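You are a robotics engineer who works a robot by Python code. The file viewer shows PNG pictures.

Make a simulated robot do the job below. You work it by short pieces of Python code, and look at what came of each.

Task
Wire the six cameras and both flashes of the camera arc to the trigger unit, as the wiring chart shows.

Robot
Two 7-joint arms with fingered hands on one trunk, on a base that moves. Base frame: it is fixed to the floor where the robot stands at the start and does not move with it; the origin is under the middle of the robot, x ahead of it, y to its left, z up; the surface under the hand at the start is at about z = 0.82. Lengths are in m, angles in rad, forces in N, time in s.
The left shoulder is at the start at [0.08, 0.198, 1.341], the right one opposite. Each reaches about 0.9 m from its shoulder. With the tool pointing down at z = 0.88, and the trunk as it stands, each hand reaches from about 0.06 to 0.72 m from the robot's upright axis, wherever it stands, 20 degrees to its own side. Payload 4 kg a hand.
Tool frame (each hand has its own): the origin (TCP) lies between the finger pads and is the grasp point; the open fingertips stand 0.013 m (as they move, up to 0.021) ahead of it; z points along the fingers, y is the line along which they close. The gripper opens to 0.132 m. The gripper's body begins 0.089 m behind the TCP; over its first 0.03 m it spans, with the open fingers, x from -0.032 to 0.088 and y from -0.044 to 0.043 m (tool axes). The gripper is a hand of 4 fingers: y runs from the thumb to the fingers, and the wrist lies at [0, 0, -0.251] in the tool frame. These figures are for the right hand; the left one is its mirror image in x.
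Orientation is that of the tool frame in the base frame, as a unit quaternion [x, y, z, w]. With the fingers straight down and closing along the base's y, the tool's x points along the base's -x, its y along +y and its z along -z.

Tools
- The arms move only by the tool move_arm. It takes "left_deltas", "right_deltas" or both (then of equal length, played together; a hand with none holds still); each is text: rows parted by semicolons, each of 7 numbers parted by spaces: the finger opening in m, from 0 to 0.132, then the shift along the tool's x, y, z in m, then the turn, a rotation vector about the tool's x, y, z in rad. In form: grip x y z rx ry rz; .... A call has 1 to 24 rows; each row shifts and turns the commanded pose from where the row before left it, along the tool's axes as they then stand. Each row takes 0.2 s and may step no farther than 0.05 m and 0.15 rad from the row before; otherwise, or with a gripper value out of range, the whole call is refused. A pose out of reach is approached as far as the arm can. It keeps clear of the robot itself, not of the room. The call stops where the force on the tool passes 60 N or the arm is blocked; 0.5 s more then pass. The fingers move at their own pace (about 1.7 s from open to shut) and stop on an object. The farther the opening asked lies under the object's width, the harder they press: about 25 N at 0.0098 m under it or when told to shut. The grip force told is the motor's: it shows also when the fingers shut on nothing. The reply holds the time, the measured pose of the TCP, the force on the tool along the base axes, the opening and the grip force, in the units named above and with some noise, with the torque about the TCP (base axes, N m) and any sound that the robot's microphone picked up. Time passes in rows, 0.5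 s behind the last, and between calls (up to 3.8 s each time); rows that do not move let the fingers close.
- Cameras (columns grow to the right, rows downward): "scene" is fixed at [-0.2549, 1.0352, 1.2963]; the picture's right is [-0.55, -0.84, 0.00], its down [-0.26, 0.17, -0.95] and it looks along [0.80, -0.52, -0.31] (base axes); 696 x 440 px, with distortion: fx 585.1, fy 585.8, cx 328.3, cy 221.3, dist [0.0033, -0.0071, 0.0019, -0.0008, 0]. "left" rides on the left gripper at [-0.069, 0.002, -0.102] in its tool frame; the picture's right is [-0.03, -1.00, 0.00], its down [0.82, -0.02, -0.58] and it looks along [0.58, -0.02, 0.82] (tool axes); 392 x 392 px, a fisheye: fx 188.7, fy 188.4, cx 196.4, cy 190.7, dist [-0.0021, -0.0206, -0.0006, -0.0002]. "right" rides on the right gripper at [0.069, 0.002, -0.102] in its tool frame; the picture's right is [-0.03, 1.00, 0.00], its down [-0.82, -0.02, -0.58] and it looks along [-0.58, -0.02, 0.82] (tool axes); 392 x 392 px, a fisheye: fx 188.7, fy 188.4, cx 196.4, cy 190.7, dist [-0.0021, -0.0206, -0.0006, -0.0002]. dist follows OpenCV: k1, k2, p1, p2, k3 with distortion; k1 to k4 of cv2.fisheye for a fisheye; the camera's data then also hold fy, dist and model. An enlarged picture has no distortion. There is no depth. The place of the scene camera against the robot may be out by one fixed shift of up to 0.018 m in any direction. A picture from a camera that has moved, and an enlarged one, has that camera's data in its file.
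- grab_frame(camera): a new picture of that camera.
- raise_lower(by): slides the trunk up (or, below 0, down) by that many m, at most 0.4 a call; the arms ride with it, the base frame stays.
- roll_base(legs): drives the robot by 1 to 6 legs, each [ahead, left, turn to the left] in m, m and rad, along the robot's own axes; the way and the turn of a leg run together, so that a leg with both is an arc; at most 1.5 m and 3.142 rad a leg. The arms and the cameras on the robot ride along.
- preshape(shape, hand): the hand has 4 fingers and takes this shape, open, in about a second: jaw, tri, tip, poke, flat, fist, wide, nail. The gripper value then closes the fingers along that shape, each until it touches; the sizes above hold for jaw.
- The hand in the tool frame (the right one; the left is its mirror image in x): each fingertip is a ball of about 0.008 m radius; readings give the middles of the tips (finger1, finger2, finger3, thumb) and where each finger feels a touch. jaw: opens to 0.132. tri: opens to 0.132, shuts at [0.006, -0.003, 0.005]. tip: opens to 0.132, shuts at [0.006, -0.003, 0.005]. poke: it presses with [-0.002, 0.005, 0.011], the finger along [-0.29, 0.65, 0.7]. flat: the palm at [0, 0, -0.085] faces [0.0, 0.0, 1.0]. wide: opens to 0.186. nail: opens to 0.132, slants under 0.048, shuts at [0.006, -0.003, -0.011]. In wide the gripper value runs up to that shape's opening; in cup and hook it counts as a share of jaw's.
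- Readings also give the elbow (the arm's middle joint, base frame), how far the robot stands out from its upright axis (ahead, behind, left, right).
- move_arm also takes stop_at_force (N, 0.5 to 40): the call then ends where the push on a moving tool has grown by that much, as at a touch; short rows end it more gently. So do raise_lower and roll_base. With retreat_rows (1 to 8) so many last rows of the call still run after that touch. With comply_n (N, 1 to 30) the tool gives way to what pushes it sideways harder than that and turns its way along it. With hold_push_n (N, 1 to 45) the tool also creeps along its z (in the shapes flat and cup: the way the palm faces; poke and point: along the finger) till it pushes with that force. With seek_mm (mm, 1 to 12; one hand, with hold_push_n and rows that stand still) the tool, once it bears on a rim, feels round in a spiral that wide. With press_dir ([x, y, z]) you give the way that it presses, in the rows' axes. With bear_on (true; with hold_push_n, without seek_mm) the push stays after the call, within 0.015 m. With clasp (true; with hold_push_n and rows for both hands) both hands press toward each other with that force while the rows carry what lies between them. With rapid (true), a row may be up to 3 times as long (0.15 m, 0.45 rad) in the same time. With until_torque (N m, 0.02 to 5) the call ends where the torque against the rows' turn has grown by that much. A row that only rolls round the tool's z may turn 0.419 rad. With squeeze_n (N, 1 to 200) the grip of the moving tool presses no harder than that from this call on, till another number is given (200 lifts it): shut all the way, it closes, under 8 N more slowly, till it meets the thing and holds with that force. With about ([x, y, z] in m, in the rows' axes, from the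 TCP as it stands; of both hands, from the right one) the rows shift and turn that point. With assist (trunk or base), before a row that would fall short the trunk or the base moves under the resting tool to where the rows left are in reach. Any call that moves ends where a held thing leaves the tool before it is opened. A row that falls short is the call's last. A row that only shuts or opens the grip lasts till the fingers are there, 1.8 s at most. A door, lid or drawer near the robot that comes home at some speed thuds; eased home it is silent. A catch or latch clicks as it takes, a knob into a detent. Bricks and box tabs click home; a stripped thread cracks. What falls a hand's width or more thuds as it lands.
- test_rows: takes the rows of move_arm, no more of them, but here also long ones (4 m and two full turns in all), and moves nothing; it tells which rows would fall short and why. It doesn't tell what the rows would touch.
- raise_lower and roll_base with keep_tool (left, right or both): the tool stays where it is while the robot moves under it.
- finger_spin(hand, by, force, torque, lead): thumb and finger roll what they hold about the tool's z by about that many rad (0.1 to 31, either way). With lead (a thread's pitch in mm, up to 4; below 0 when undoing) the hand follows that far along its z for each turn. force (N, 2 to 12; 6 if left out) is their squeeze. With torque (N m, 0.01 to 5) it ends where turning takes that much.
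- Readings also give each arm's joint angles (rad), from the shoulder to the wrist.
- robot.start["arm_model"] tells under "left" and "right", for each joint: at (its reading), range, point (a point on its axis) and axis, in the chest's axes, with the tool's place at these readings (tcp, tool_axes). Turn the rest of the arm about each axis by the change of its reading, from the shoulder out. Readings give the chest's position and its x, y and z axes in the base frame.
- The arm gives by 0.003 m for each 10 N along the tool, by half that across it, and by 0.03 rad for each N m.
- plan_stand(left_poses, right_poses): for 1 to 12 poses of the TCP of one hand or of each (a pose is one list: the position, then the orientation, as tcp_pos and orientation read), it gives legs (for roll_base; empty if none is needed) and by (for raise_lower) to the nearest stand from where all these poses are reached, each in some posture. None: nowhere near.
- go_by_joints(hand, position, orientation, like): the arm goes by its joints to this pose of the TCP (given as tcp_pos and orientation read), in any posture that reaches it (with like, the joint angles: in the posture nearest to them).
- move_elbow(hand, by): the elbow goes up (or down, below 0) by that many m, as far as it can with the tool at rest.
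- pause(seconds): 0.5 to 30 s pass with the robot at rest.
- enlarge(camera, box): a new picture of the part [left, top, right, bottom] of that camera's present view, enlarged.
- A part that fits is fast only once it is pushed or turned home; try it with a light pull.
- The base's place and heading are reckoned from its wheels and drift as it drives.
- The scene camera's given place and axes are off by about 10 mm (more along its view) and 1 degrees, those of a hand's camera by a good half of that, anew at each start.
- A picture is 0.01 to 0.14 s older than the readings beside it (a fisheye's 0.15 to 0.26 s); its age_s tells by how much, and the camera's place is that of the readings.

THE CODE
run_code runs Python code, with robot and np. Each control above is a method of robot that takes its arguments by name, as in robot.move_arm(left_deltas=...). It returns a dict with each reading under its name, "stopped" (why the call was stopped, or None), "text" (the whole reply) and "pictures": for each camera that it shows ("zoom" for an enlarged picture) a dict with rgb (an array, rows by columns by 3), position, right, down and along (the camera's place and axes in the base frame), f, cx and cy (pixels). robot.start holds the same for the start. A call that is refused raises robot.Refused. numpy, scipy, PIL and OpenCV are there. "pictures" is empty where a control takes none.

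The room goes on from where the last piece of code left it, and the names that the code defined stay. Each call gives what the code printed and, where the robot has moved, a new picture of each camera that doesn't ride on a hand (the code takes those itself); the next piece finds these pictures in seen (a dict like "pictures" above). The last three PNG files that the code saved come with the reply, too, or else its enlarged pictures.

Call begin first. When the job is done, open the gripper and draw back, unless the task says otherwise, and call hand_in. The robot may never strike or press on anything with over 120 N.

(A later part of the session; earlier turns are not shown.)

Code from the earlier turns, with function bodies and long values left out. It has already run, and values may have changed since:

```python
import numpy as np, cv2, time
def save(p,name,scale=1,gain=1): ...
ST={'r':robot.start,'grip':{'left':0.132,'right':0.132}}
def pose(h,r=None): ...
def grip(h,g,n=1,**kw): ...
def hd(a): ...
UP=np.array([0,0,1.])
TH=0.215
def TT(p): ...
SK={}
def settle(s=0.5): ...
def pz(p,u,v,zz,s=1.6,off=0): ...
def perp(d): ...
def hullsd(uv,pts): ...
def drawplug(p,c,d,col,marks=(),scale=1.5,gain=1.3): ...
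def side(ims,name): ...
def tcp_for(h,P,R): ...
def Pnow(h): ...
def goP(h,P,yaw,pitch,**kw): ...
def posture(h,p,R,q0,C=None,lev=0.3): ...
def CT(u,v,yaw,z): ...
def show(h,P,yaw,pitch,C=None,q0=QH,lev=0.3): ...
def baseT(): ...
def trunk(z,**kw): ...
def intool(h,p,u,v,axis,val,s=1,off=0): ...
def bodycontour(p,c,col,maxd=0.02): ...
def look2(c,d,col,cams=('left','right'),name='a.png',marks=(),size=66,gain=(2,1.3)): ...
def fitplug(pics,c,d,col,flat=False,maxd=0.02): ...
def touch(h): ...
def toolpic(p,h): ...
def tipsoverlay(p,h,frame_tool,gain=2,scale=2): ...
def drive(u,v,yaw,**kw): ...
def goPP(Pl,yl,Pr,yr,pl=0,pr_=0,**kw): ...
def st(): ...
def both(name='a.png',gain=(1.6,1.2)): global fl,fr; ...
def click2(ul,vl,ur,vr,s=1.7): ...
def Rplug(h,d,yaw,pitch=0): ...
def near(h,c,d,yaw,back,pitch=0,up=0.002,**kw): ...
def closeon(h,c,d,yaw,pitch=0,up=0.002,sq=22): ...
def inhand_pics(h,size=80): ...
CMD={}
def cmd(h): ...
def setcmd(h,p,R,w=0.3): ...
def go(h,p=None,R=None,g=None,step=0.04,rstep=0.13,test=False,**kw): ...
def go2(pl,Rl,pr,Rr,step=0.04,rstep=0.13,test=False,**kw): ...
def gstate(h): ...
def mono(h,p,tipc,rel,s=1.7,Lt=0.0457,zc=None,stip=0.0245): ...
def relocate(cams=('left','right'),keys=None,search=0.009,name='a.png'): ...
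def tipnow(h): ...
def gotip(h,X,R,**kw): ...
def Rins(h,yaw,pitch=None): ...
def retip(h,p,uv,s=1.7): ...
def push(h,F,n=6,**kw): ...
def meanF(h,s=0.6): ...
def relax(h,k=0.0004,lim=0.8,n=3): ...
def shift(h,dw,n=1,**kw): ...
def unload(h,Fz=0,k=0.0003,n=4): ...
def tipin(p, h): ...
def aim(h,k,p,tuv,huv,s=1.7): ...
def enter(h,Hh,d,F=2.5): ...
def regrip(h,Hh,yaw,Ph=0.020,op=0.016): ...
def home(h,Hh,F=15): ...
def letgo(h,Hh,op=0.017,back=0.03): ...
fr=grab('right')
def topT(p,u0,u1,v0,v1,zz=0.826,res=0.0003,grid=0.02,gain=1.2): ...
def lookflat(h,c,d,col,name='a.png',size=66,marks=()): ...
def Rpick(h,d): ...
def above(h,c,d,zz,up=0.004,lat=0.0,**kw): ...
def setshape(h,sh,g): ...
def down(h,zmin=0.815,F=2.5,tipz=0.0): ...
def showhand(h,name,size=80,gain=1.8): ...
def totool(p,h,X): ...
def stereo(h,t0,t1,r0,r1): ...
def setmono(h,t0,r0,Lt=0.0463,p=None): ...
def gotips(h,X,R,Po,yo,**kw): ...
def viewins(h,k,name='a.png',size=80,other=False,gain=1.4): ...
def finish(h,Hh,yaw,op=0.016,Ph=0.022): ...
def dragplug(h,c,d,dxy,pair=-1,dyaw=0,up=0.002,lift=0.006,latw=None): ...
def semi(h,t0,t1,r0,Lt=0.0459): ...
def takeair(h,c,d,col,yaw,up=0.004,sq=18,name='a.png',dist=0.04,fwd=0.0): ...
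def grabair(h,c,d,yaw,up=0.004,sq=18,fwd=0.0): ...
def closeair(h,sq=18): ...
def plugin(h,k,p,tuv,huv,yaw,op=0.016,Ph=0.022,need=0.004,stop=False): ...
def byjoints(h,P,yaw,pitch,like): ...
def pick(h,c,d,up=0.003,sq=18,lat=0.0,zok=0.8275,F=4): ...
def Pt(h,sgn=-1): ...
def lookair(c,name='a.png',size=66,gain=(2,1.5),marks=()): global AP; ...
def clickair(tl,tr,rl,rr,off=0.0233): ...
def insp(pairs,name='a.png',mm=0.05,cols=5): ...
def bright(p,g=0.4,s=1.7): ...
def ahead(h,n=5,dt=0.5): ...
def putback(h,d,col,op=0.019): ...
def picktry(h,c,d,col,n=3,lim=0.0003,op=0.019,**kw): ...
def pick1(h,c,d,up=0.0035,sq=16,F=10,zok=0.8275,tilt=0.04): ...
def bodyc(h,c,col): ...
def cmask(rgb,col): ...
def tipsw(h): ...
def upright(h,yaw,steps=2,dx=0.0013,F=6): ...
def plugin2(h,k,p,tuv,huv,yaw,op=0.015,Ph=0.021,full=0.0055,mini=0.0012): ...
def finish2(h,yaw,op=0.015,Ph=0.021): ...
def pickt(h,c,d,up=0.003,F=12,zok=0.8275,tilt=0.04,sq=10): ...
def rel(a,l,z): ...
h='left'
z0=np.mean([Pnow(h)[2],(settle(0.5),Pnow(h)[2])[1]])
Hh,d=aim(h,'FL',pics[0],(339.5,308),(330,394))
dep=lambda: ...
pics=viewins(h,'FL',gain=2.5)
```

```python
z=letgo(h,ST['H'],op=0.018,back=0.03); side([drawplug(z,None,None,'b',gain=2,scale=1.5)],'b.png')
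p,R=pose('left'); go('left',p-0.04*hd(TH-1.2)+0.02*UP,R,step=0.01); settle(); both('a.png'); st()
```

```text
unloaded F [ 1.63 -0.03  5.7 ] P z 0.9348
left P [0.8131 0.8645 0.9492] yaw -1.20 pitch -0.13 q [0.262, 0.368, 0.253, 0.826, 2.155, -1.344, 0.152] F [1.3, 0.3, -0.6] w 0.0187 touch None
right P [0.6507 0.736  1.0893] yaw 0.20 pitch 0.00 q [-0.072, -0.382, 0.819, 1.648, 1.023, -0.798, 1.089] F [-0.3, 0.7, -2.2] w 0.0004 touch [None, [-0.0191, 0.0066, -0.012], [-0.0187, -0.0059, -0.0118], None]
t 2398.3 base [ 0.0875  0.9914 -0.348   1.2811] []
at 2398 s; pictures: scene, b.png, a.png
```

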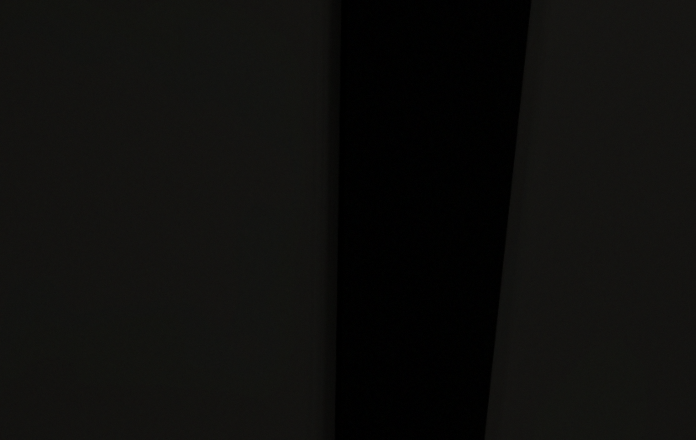

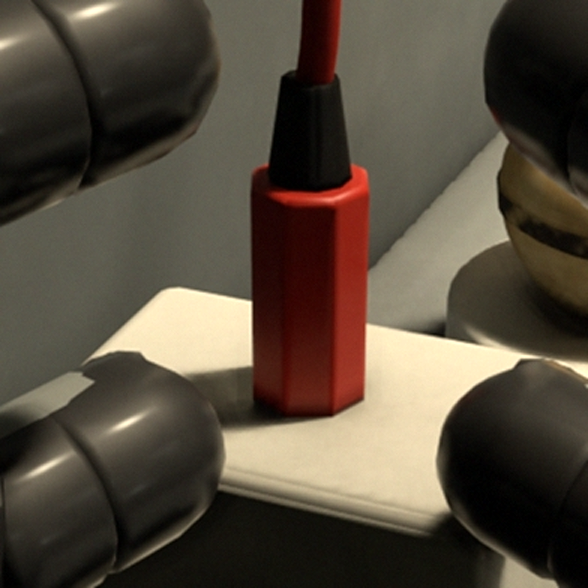

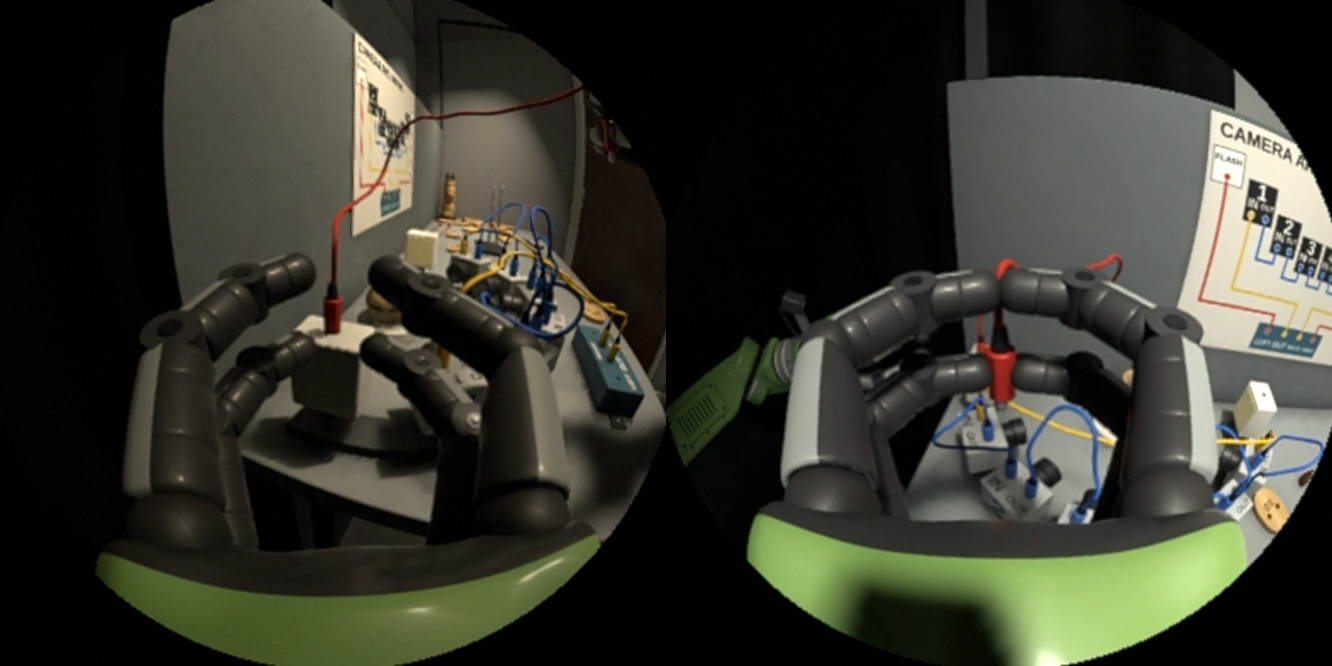

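```python
goP('left',(0.76,0.95,1.00),-1.2,0.0,step=0.015,rstep=0.05); goP('left',(0.74,0.99,1.10),-1.1,0.1,step=0.015,rstep=0.05)
goP('right',(0.61,0.78,1.07),0.1,0.0,step=0.008,rstep=0.04); settle()
drive(-0.08,1.04,-0.35,keep_tool='right'); trunk(1.22,keep_tool='right'); CMD.clear(); settle(); st(); both('a.png')
C=CT(*baseT())
for P,y in [((0.56,0.77,0.95),0.1),((0.55,0.76,0.92),0.0),((0.545,0.72,0.91),-0.2),((0.543,0.68,0.89),-0.47)]: show('right',P,y,-0.04,C=C)
```

```text
base [-0.0744  1.0396 -0.35    1.2804]
left P [0.5721 1.0397 1.0387] yaw -1.11 pitch 0.10 q [0.525, -0.079, 0.756, 1.475, 1.82, -1.66, 1.122] F [-0.3, 0.1, 0.2] w 0.0187 touch None
right P [0.6093 0.7804 1.068 ] yaw 0.09 pitch 0.00 q [-0.195, 0.047, 0.796, 1.234, 0.654, -0.649, 1.312] F [0.1, -0.2, 0.0] w 0.0004 touch [None, [-0.019, 0.0056, -0.0117], [-0.0181, -0.0069, -0.0124], None]
t 2412.3 base [-0.0744  1.0396 -0.35    1.2238] []
right (0.56, 0.77, 0.95) 0.1 q [-0.15 -0.35  1.16  0.81  1.62 -0.35  0.14] err 0.0000 mg 0.50 elbow [0.02 0.81 0.98] wrist [0.32 0.75 0.96]
right (0.55, 0.76, 0.92) 0.0 q [-0.18 -0.32  0.95  0.98  1.62 -0.2   0.05] err 0.0000 mg 0.71 elbow [0.   0.81 0.95] wrist [0.31 0.76 0.93]
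right (0.545, 0.72, 0.91) -0.2 q [-0.2  -0.28  0.85  1.04  1.53  0.06  0.01] err 0.0000 mg 0.81 elbow [0.   0.81 0.94] wrist [0.31 0.77 0.92]
right (0.543, 0.68, 0.89) -0.47 q [-0.26 -0.13  0.65  1.06  1.38  0.44 -0.04] err 0.0000 mg 1.01 elbow [0.02 0.82 0.93] wrist [0.33 0.79 0.9 ]
at 2412 s; pictures: scene, a.png
```

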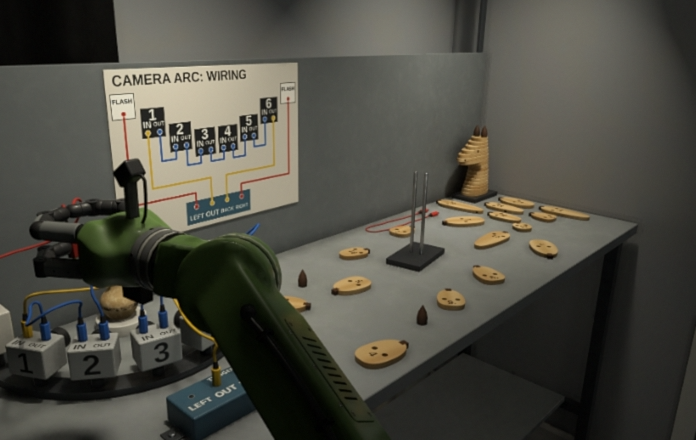

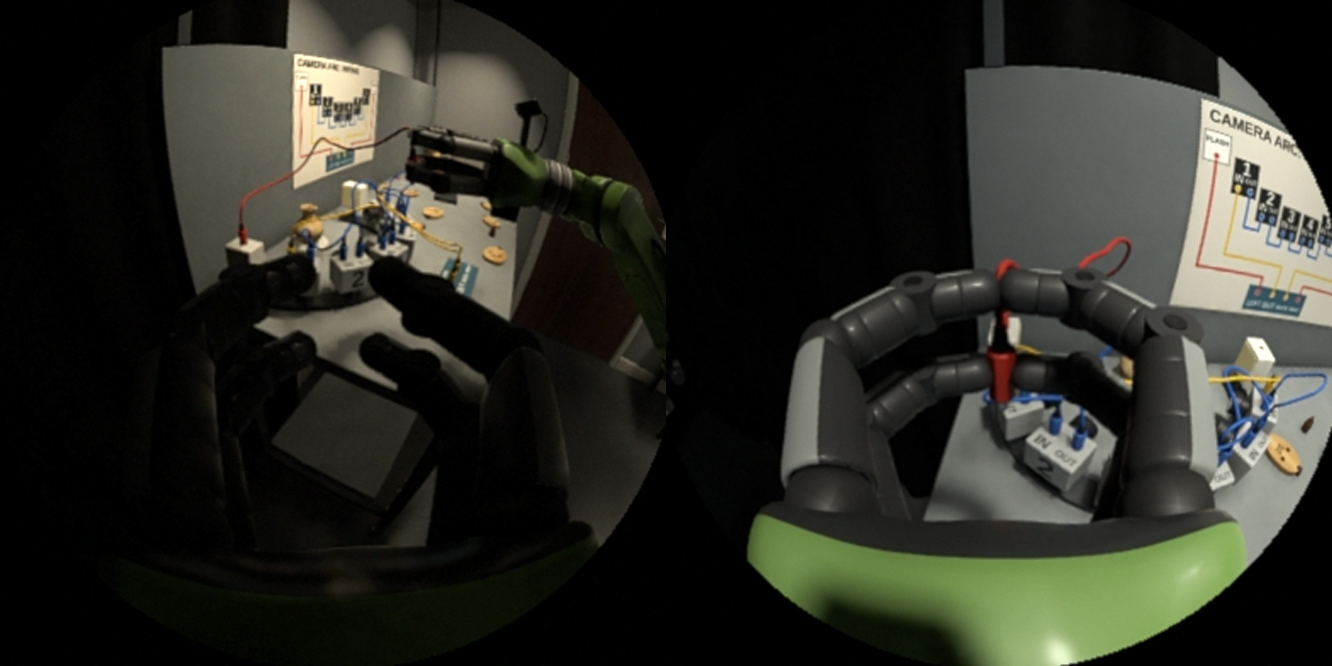

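```python
goP('right',(0.565,0.775,1.02),0.15,0.0,step=0.008,rstep=0.04)
goP('right',(0.555,0.765,0.93),0.1,-0.04,step=0.008,rstep=0.04); settle(); st()
goP('left',(0.59,0.96,0.99),-1.2,0.1,step=0.012,rstep=0.05); settle(); both('a.png'); ahead('right',3)
```

```text
left P [0.5721 1.0396 1.0386] yaw -1.11 pitch 0.11 q [0.525, -0.077, 0.756, 1.473, 1.82, -1.658, 1.121] F [-1.1, -0.8, 0.5] w 0.0187 touch None
right P [0.5556 0.7656 0.931 ] yaw 0.10 pitch -0.04 q [-0.129, -0.052, 0.417, 1.408, 1.237, -0.415, 0.585] F [0.6, -0.3, 0.3] w 0.0004 touch [None, [-0.0194, 0.006, -0.0119], [-0.0178, -0.0064, -0.012], None]
t 2417.9 base [-0.0744  1.0396 -0.35    1.2238] []
right ahead [-0.3 -0.4 -0.2] mean -0.33 halfgap 11.1 w 0.0004
at 2422 s; pictures: scene, a.png
```

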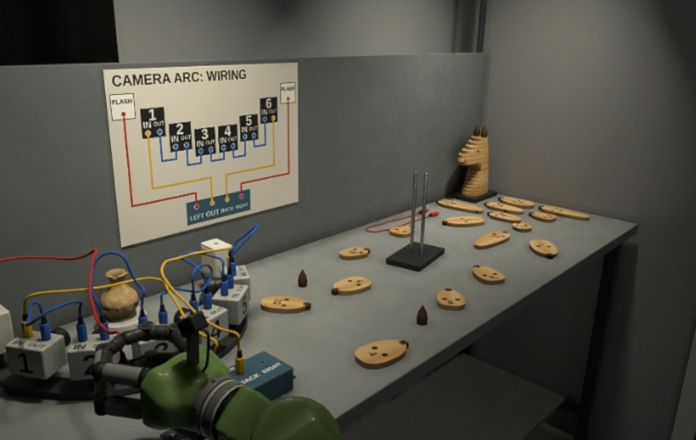

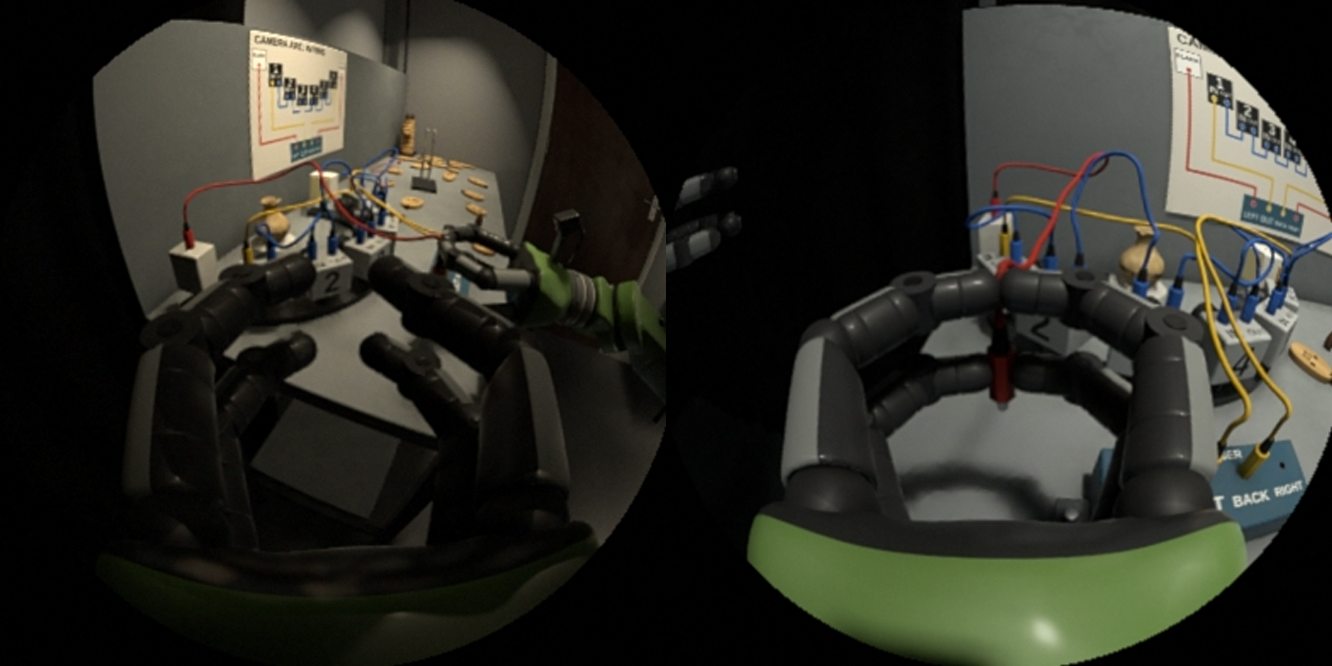

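```python
goP('right',(0.555,0.76,0.912),-0.05,-0.04,step=0.006,rstep=0.03)
goP('right',(0.555,0.735,0.908),-0.47,-0.04,step=0.006,rstep=0.04); settle(); st()
relocate(keys=['TL','TR'],search=0.02,name='b.png'); both('a.png'); print([ (k,TT(SK[k])) for k in ('TL','TO','TB','TR')])
```

```text
left P [0.5898 0.9594 0.9899] yaw -1.20 pitch 0.10 q [0.347, 0.023, 0.632, 1.325, 1.761, -1.506, 0.904] F [-1.1, -0.2, -0.5] w 0.0187 touch None
right P [0.5551 0.7351 0.9086] yaw -0.47 pitch -0.04 q [-0.398, -0.291, 1.339, 0.319, 0.988, 0.658, 0.288] F [0.7, -0.2, -0.3] w 0.0004 touch [None, [-0.0187, 0.0062, -0.0116], [-0.0175, -0.0065, -0.0123], None]
t 2427.3 base [-0.0744  1.0396 -0.35    1.2276] []
no holes seen
[('TL', array([0.5454, 0.6842, 0.8564])), ('TO', array([0.5431, 0.6465, 0.8564])), ('TB', array([0.5411, 0.6087, 0.8564])), ('TR', array([0.539 , 0.5708, 0.8564]))]
at 2427 s; pictures: scene, b.png, a.png
```

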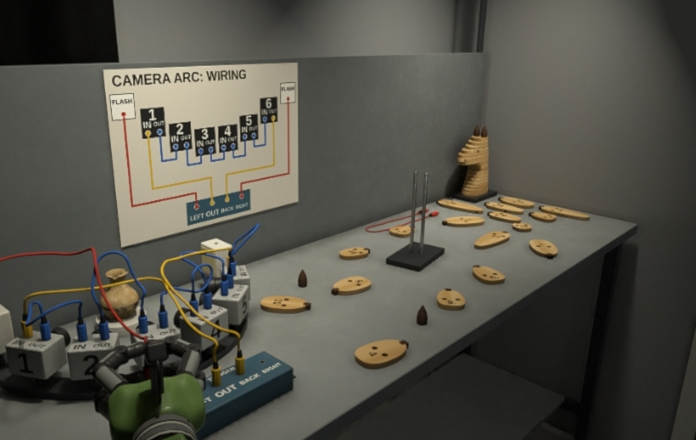

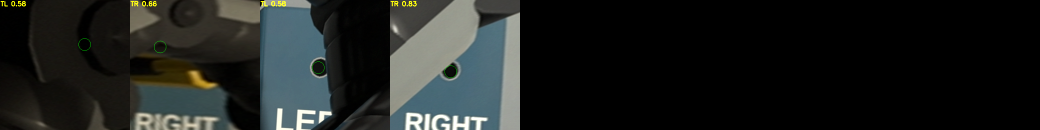

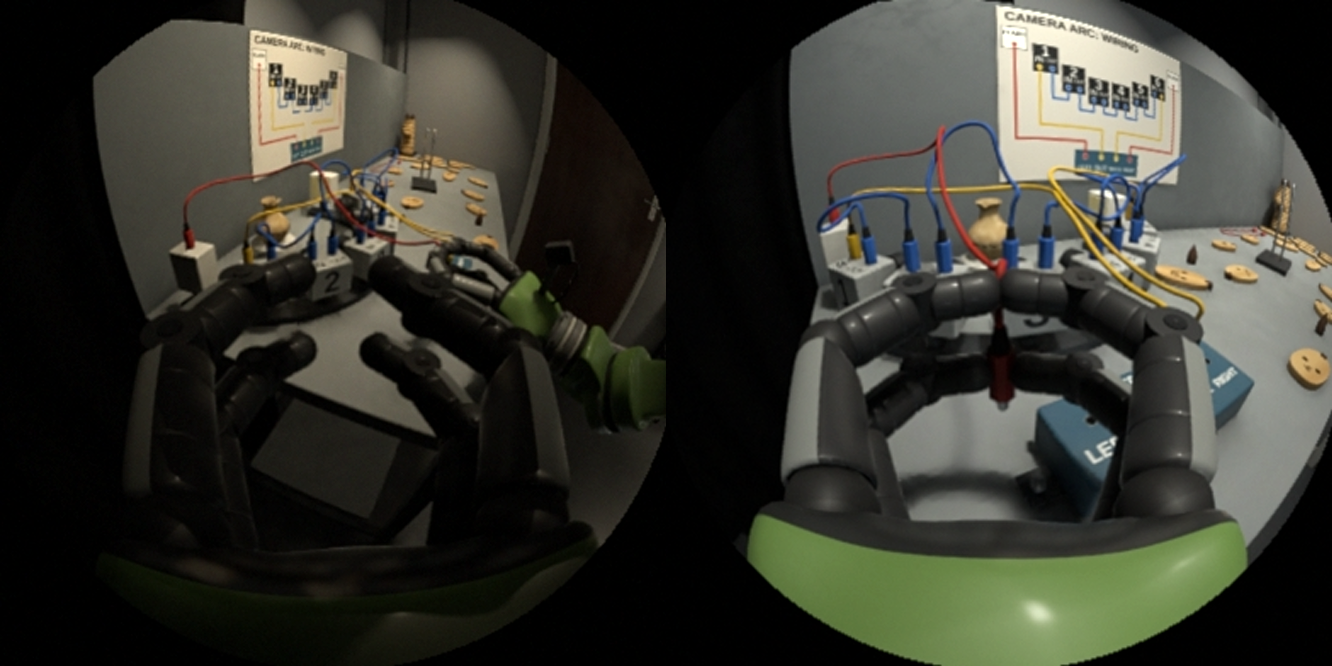

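```python
X=pz(fr,1091-666,419,SK['TL'][2],1.7); dd=X-SK['TL']; print(dd*1000)
if np.linalg.norm(dd)<0.015:
    for k in SK: SK[k]=SK[k]+dd*[1,1,0]
    Ri=Rins('right',-0.5,pitch=-0.04)
    gotip('right',SK['TL']+0.022*UP-0.012*hd(TH-0.5)+0.008*hd(TH-0.5+np.pi/2),Ri,step=0.005,stop_at_force=4); settle(); both('b.png'); pics=viewins('right','TL',gain=2,size=100); st()
```

```text
[-0.1228  1.1254  0.    ]
left P [0.5898 0.9594 0.9899] yaw -1.20 pitch 0.10 q [0.347, 0.023, 0.632, 1.325, 1.761, -1.506, 0.904] F [-0.3, 0.6, 0.3] w 0.0187 touch None
right P [0.5407 0.6973 0.899 ] yaw -0.50 pitch -0.04 q [-0.321, -0.335, 1.318, 0.379, 0.953, 0.616, 0.377] F [-0.4, -0.1, 0.3] w 0.0004 touch [None, [-0.018, 0.0067, -0.0117], [-0.0185, -0.0061, -0.0124], None]
t 2430.0 base [-0.0744  1.0396 -0.35    1.2276] []
at 2430 s; pictures: scene, b.png, a.png
```

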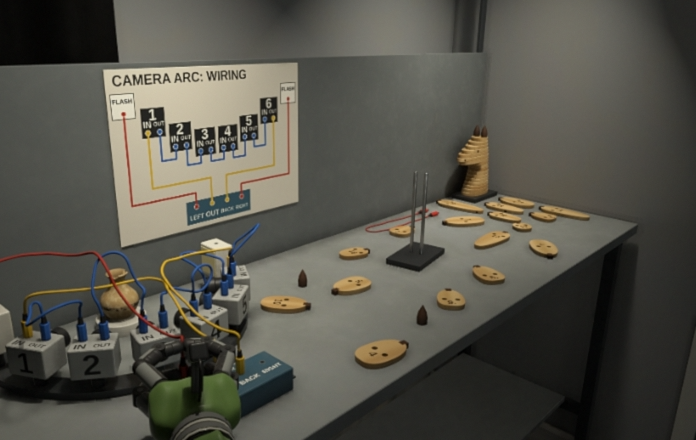

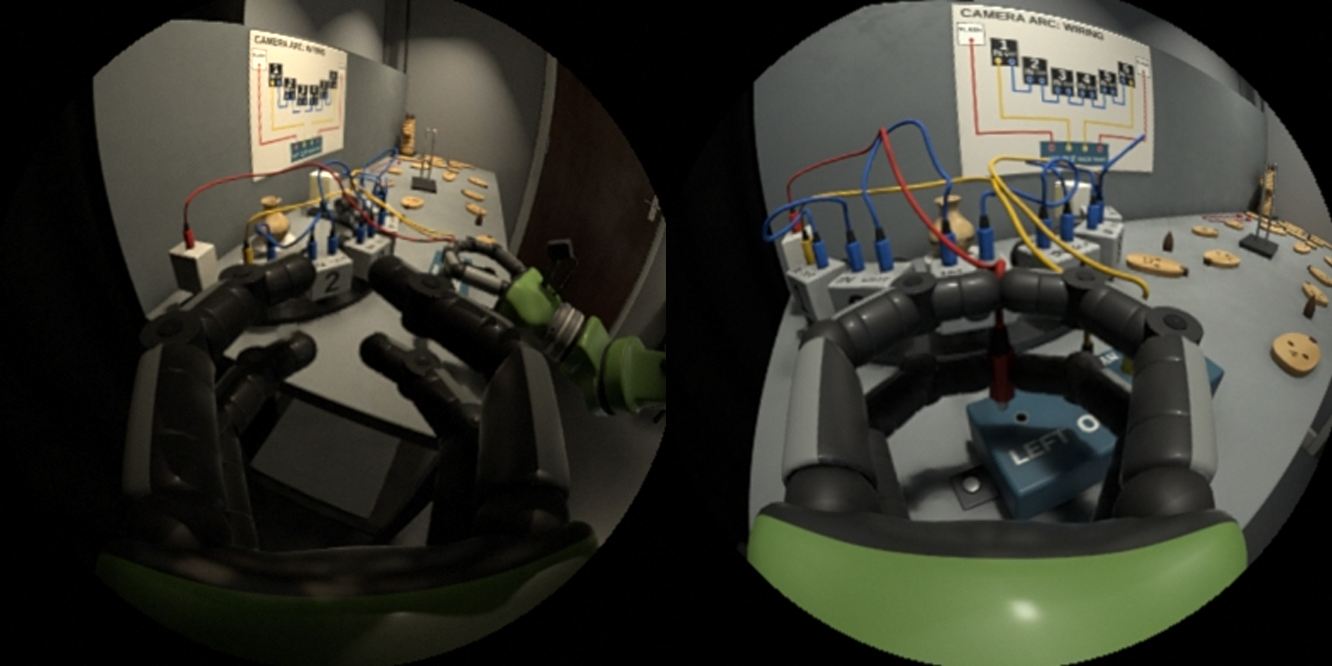

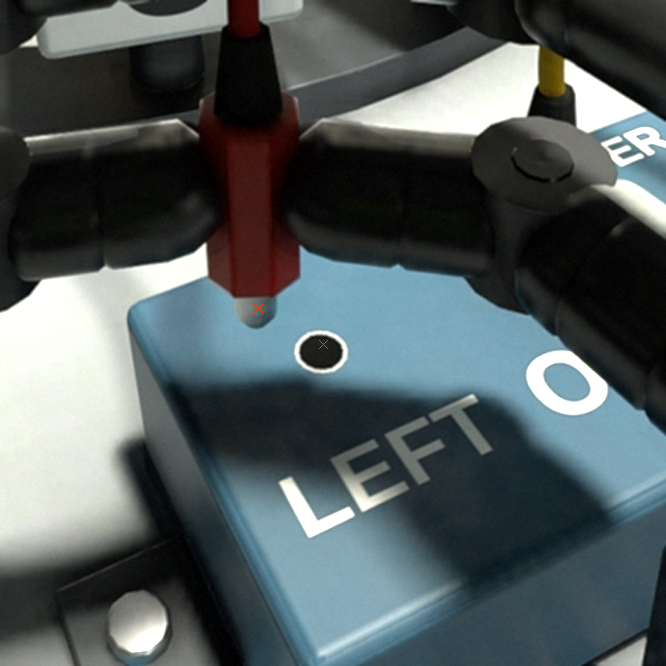

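```python
X=pz(pics[0],321,352,SK['TL'][2],1.7); dd=X-SK['TL']; print(dd*1000)
for k in SK: SK[k]=SK[k]+dd*[1,1,0]
gotip('right',SK['TL']+0.009*UP,Ri,step=0.003,stop_at_force=3); settle(1); pics=viewins('right','TL',gain=2); st()
```

```text
[-1.2331  0.7677  0.    ]
left P [0.5898 0.9594 0.9899] yaw -1.20 pitch 0.10 q [0.347, 0.023, 0.632, 1.325, 1.761, -1.506, 0.904] F [-0.4, 0.3, -0.5] w 0.0187 touch None
right P [0.5455 0.6857 0.8862] yaw -0.50 pitch -0.04 q [-0.291, -0.272, 1.23, 0.386, 0.901, 0.597, 0.44] F [0.4, -0.3, -0.4] w 0.0004 touch [None, [-0.0178, 0.0065, -0.0124], [-0.0181, -0.0066, -0.0118], None]
t 2432.9 base [-0.0744  1.0396 -0.35    1.2276] []
at 2433 s; pictures: scene, a.png
```

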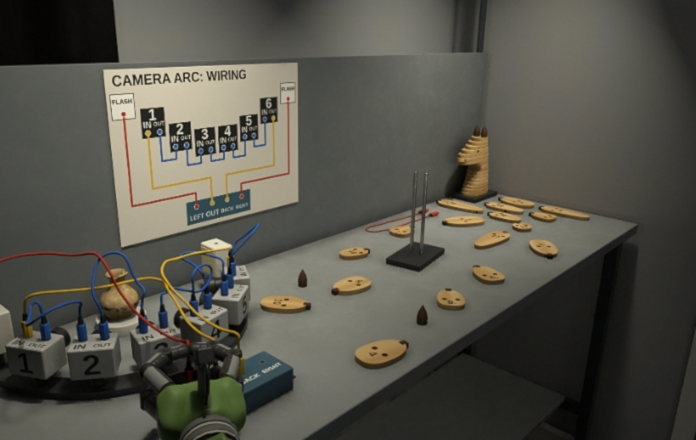

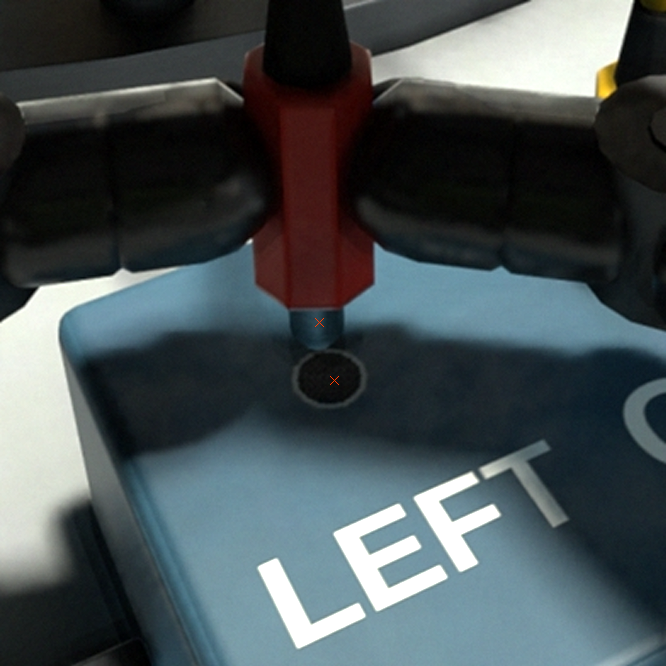

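```python
h='right'; yaw=-0.5
z0=np.mean([Pnow(h)[2],(settle(0.5),Pnow(h)[2])[1]])
Hh,d=aim(h,'TL',pics[0],(317,323),(329.5,378.5)); enter(h,Hh,d); ST['H']=Hh
push(h,5,n=6); print('depth %.1f'%(dep()*1000)); pics=viewins(h,'TL',gain=2.5)
```

```text
hole-tip [ 0.0179 -0.9163 -8.4764] hole-map [0.3025 0.4164 0.    ]
STOP stopped in row 10 (right hand): the force on the tool changed by as much as was asked; the commanded pose now lies on the row's line, as far along as the tool got
tip depth 2.8 F [0.07, -0.37, -0.16]
moved [-0.1  1.7 -0.5] F [-0.4, -0.27, 3.17] [0.1, -0.5, 4.1] M [-0.01, 0.08, -0.02] []
right grip: ahead of pads -0.5 mm, skew -0.5, z -12.2, x -18.5, halfgap 11.1, gf 16 Q None None
depth -1.5
at 2439 s; pictures: scene, a.png
```

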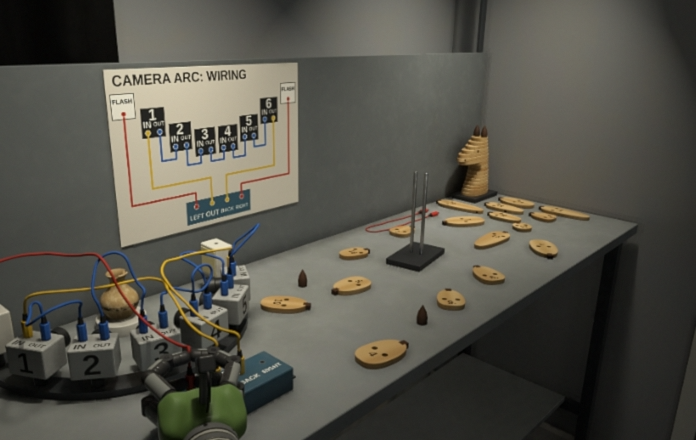

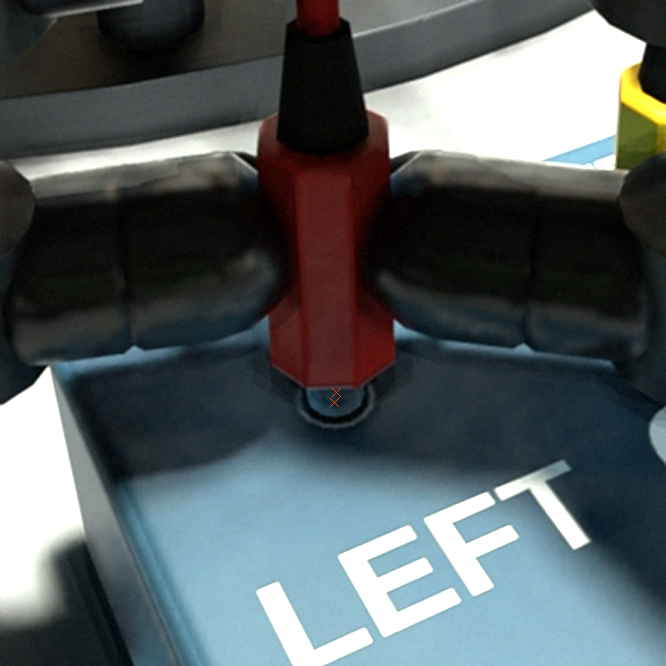

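```python
shift(h,-0.0013*hd(TH+yaw)); push(h,6,n=5); print('depth %.1f'%(dep()*1000))
push(h,8,n=6); print('depth %.1f'%(dep()*1000)); pics=viewins(h,'TL',gain=2.5); st()
```

```text
moved [ 0.1 -0.1 -0.5] F [-0.26, -0.45, 4.98] [0.2, -0.3, 6.1] M [-0.03, 0.04, -0.01] []
right grip: ahead of pads -0.3 mm, skew 0.6, z -12.1, x -18.4, halfgap 11.1, gf 16 Q None None
depth 0.6
moved [-0.9 -1.2  0.1] F [-0.52, -0.89, 6.76] [-0.5, -0.5, 6.7] M [-0.03, 0.06, 0.07] []
right grip: ahead of pads 0.0 mm, skew -0.9, z -11.8, x -18.1, halfgap 11.1, gf 16 Q None None
depth 0.4
left P [0.5903 0.9584 0.9892] yaw -1.20 pitch 0.10 q [0.347, 0.024, 0.63, 1.321, 1.759, -1.506, 0.902] F [-0.1, -0.6, 0.4] w 0.0187 touch None
right P [0.545  0.6832 0.8774] yaw -0.51 pitch -0.04 q [-0.29, -0.243, 1.168, 0.396, 0.86, 0.611, 0.478] F [-0.2, -0.2, 7.6] w 0.0003 touch [None, [-0.019, 0.0057, -0.012], [-0.018, -0.0063, -0.0122], None]
t 2443.6 base [-0.0744  1.0396 -0.35    1.2287] []
at 2444 s; pictures: scene, a.png
```

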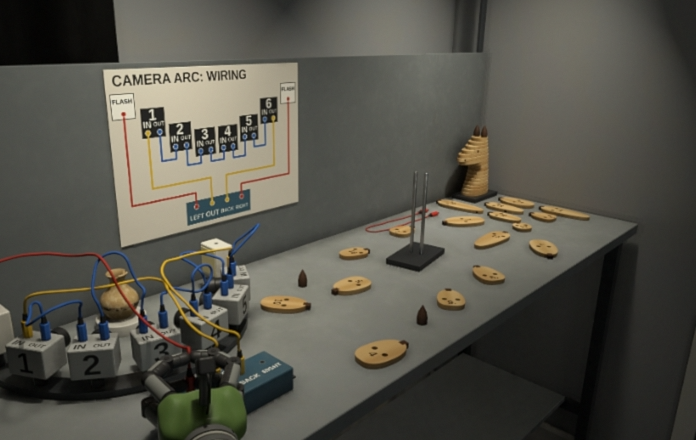

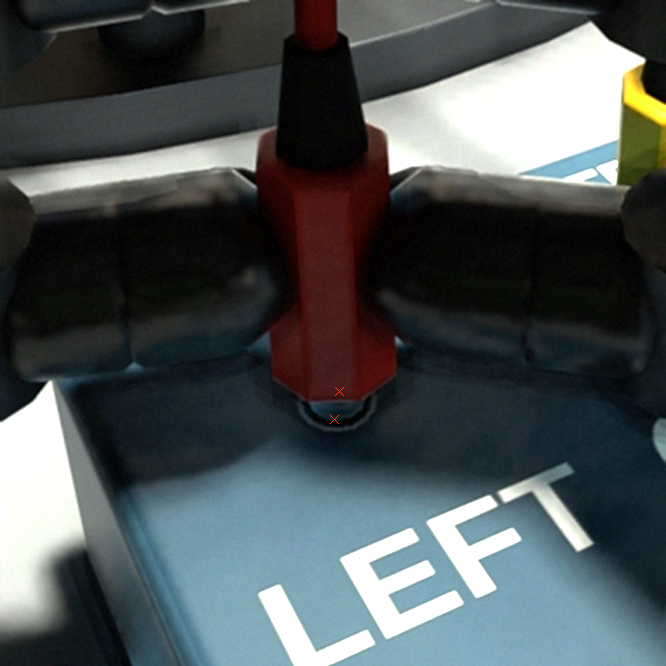

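```python
unload(h,Fz=3); grip(h,0.0,n=2,squeeze_n=23); gstate(h); ok=home(h,ST['H']); print('depth %.1f'%(dep()*1000)); pics=viewins(h,'TL',gain=2.5)
```

```text
unloaded F [-0.22 -0.31  3.78] P z 0.8774
right grip: ahead of pads -0.9 mm, skew -0.3, z -12.4, x -18.3, halfgap 10.4, gf 23 Q None None
moved [ 0.9  1.9 -6.5] F [-1.5, -0.44, 10.51] [-2.8, 0.6, 14.4] M [0.02, 0.19, 0.0] ['heard: snap']
right grip: ahead of pads -0.7 mm, skew 0.1, z -12.2, x -17.9, halfgap 10.4, gf 23 Q None None
SNAP P above top 14.5 [None, [-0.0184, 0.0063, -0.0121], [-0.0175, -0.006, -0.0122], None]
depth 6.9
at 2450 s; pictures: scene, a.png
```

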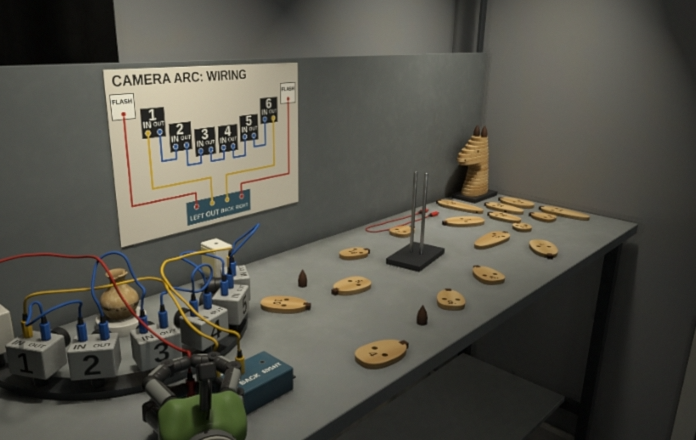

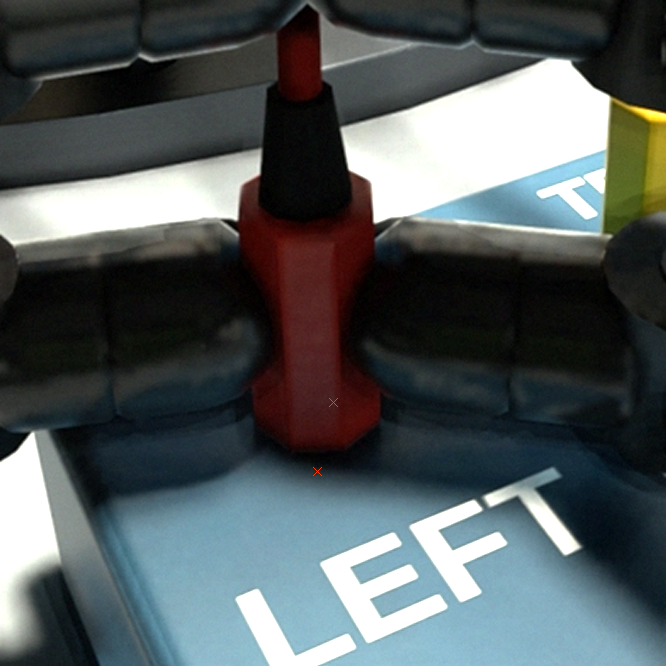

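```python
z=letgo(h,ST['H'],op=0.015,back=0.03); side([drawplug(z,None,None,'b',gain=2,scale=1.5)],'b.png'); both('a.png'); st()
```

```text
unloaded F [0.66 0.23 6.24] P z 0.8723
left P [0.5906 0.9598 0.9902] yaw -1.20 pitch 0.10 q [0.347, 0.033, 0.623, 1.34, 1.758, -1.511, 0.925] F [0.3, 0.5, -0.6] w 0.0187 touch None
right P [0.5179 0.6986 0.868 ] yaw -0.50 pitch -0.04 q [-0.325, -0.4, 1.264, 0.459, 0.888, 0.644, 0.436] F [-1.2, -0.3, -0.1] w 0.015 touch None
t 2457.7 base [-0.0744  1.0396 -0.35    1.2222] []
at 2458 s; pictures: scene, b.png, a.png
```

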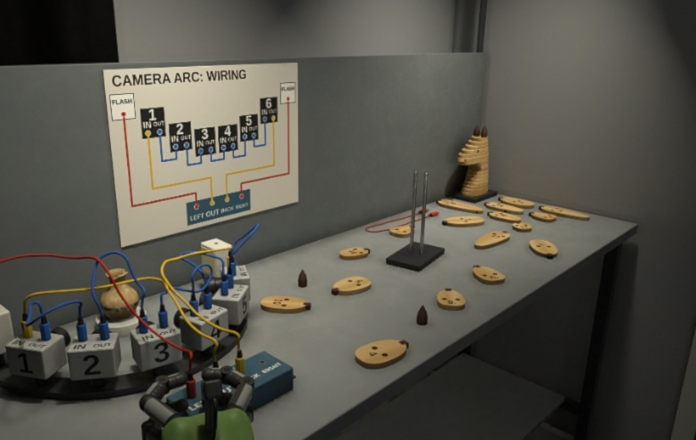

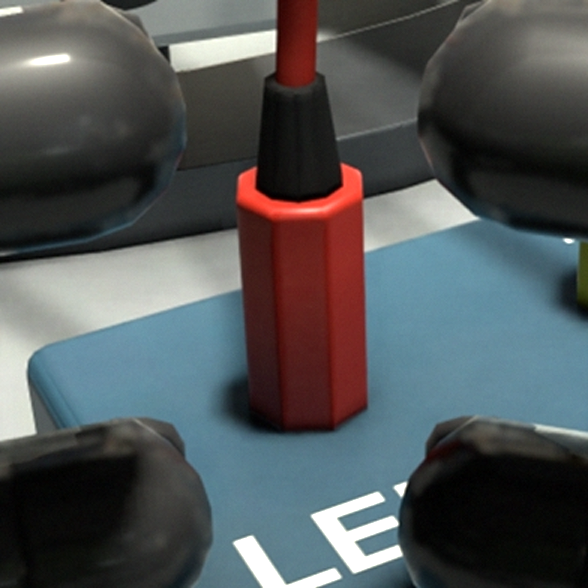

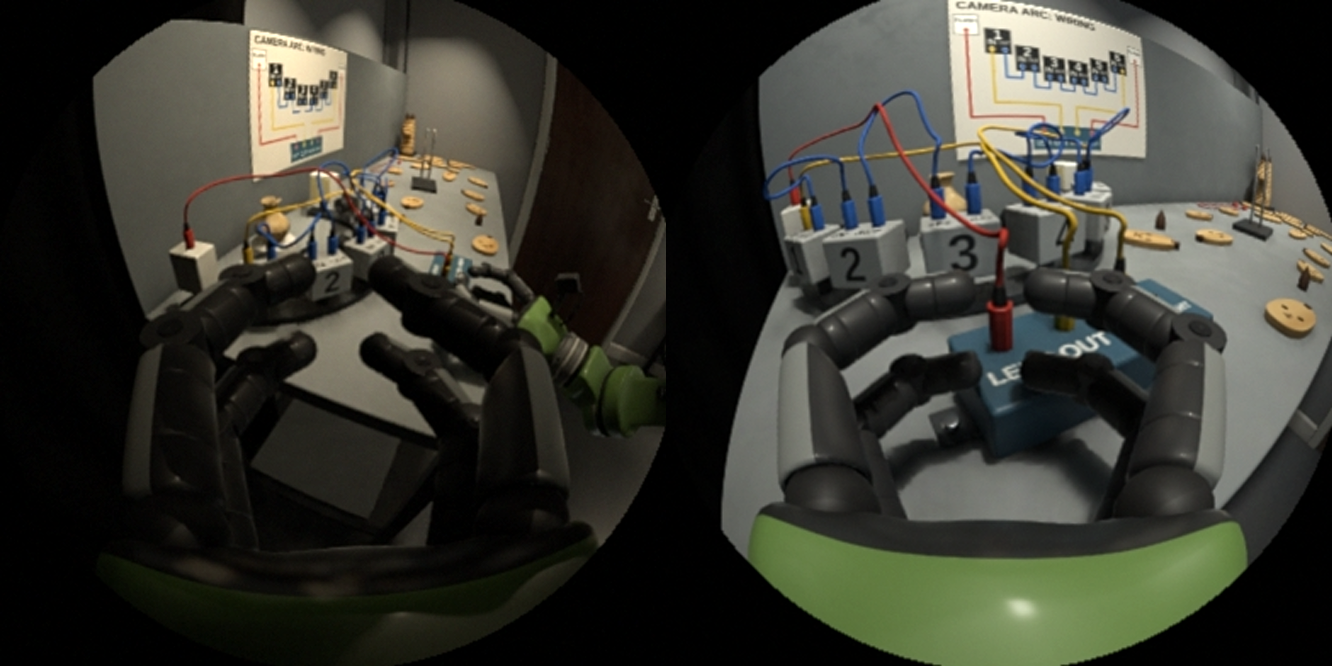

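```python
goP('right',(0.50,0.712,0.905),-0.5,0.0,step=0.008,rstep=0.04)
goP('right',(0.49,0.73,0.92),0.1,0.0,step=0.008,rstep=0.04); st()
goP('left',(0.53,1.02,1.08),-0.9,0.1,step=0.02,rstep=0.06)
goP('right',(0.48,0.72,1.08),0.15,0.1,step=0.02,rstep=0.06); settle(); st()
```

```text
left P [0.5909 0.9582 0.9901] yaw -1.20 pitch 0.10 q [0.347, 0.023, 0.651, 1.323, 1.758, -1.511, 0.923] F [-0.3, -0.9, -0.6] w 0.0187 touch None
right P [0.4892 0.7298 0.9214] yaw 0.10 pitch 0.00 q [0.014, -0.426, 0.843, 1.307, 1.414, -0.567, 0.478] F [-0.4, 0.4, 1.0] w 0.015 touch None
t 2462.7 base [-0.0744  1.0396 -0.35    1.2199] []
left P [0.5303 1.0188 1.0796] yaw -0.90 pitch 0.10 q [0.417, -0.358, 0.916, 1.782, 1.47, -1.454, 1.311] F [0.5, 1.2, 0.2] w 0.0187 touch None
right P [0.4792 0.7201 1.0806] yaw 0.15 pitch 0.10 q [0.079, -0.531, 1.367, 1.295, 1.077, -1.005, 1.175] F [0.2, 0.3, -0.1] w 0.015 touch None
t 2467.3 base [-0.0744  1.0396 -0.35    1.2202] []
at 2467 s; pictures: scene
```

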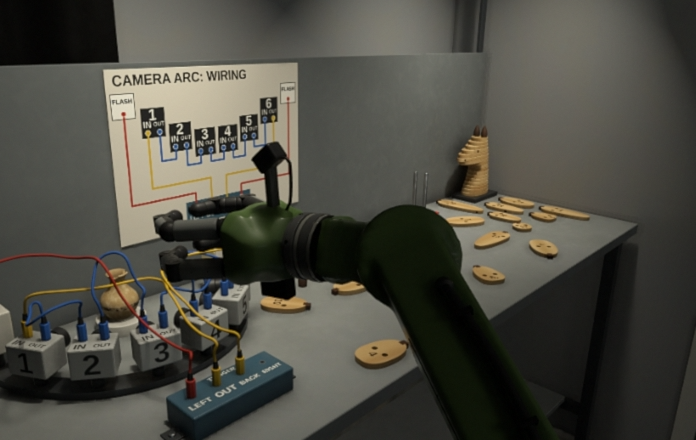

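```python
trunk(1.38); CMD.clear()
drive(-0.05,0.0,0.0); CMD.clear(); st()
goP('right',(0.68,-0.22,1.15),0.2,0.6,step=0.03,rstep=0.08); settle(); both('a.png'); st()
save(topT(fr,0.55,0.95,-0.45,0.12,res=0.0006,grid=0.05),'b.png')
```

```text
base [-0.0563  0.022  -0.019   1.3775]
left P [0.5218 0.1995 1.2383] yaw -0.57 pitch 0.10 q [0.419, -0.36, 0.922, 1.782, 1.471, -1.456, 1.314] F [0.6, -0.4, 0.0] w 0.0187 touch None
right P [ 0.573  -0.0993  1.241 ] yaw 0.49 pitch 0.10 q [0.08, -0.531, 1.374, 1.29, 1.077, -1.007, 1.176] F [-0.1, -0.2, -0.4] w 0.015 touch None
t 2475.9 base [-0.0563  0.022  -0.019   1.3775] []
left P [0.5219 0.199  1.2384] yaw -0.56 pitch 0.10 q [0.419, -0.361, 0.922, 1.784, 1.471, -1.456, 1.314] F [0.2, -0.2, 0.5] w 0.0187 touch None
right P [ 0.6798 -0.2215  1.1492] yaw 0.20 pitch 0.60 q [0.148, 0.08, 1.271, 0.639, 0.691, -1.262, 1.541] F [-1.1, -0.3, 0.3] w 0.015 touch None
t 2479.4 base [-0.0563  0.0219 -0.019   1.3784] []
at 2479 s; pictures: scene, a.png, b.png
```

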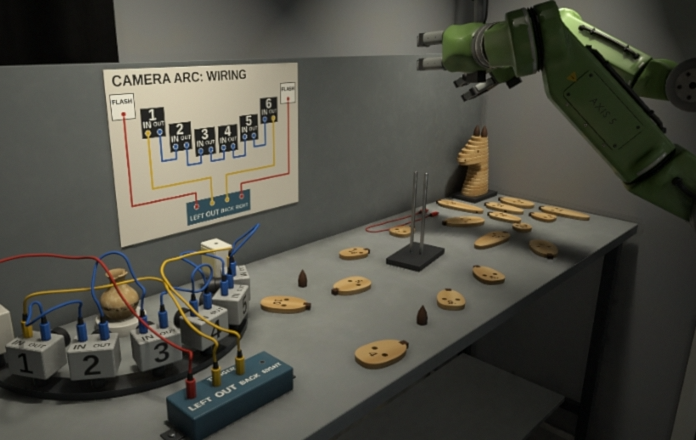

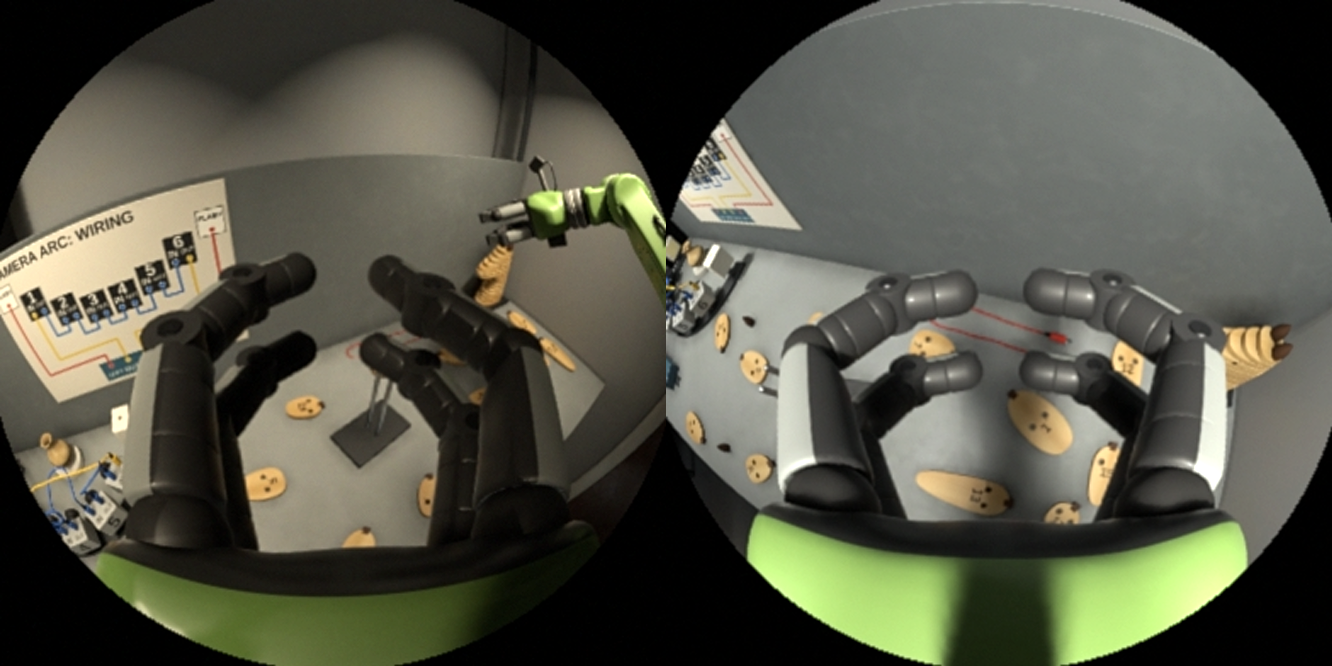

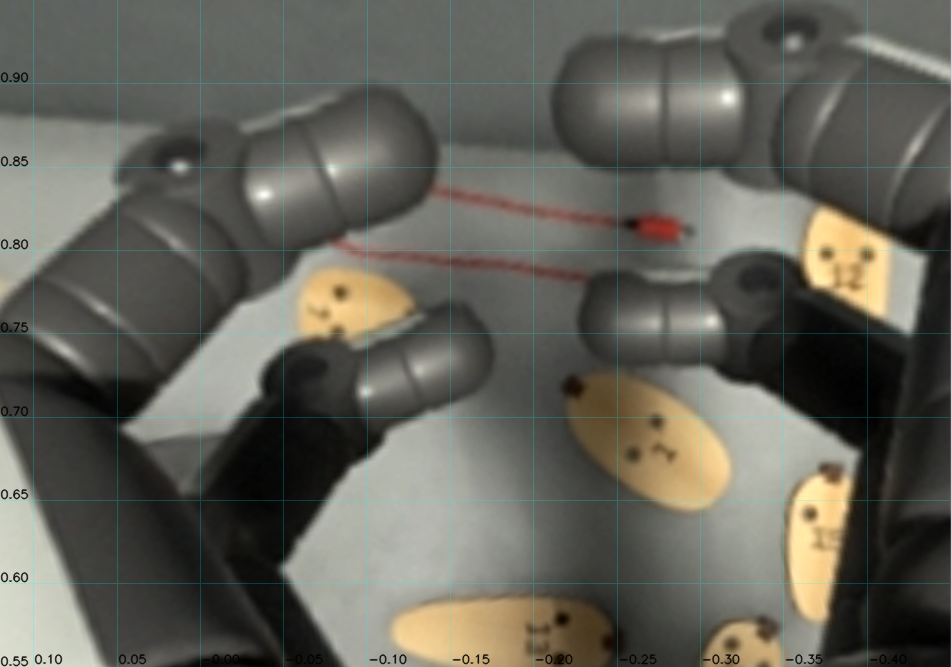

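```python
grip('right',0.12,n=2); goP('right',(0.70,-0.22,1.08),0.2,0.7,step=0.02,rstep=0.08); settle(1); both('a.png')
save(topT(fr,0.58,0.92,-0.50,0.04,res=0.0005,grid=0.05),'b.png')
```

```text
at 2484 s; pictures: scene, a.png, b.png
```

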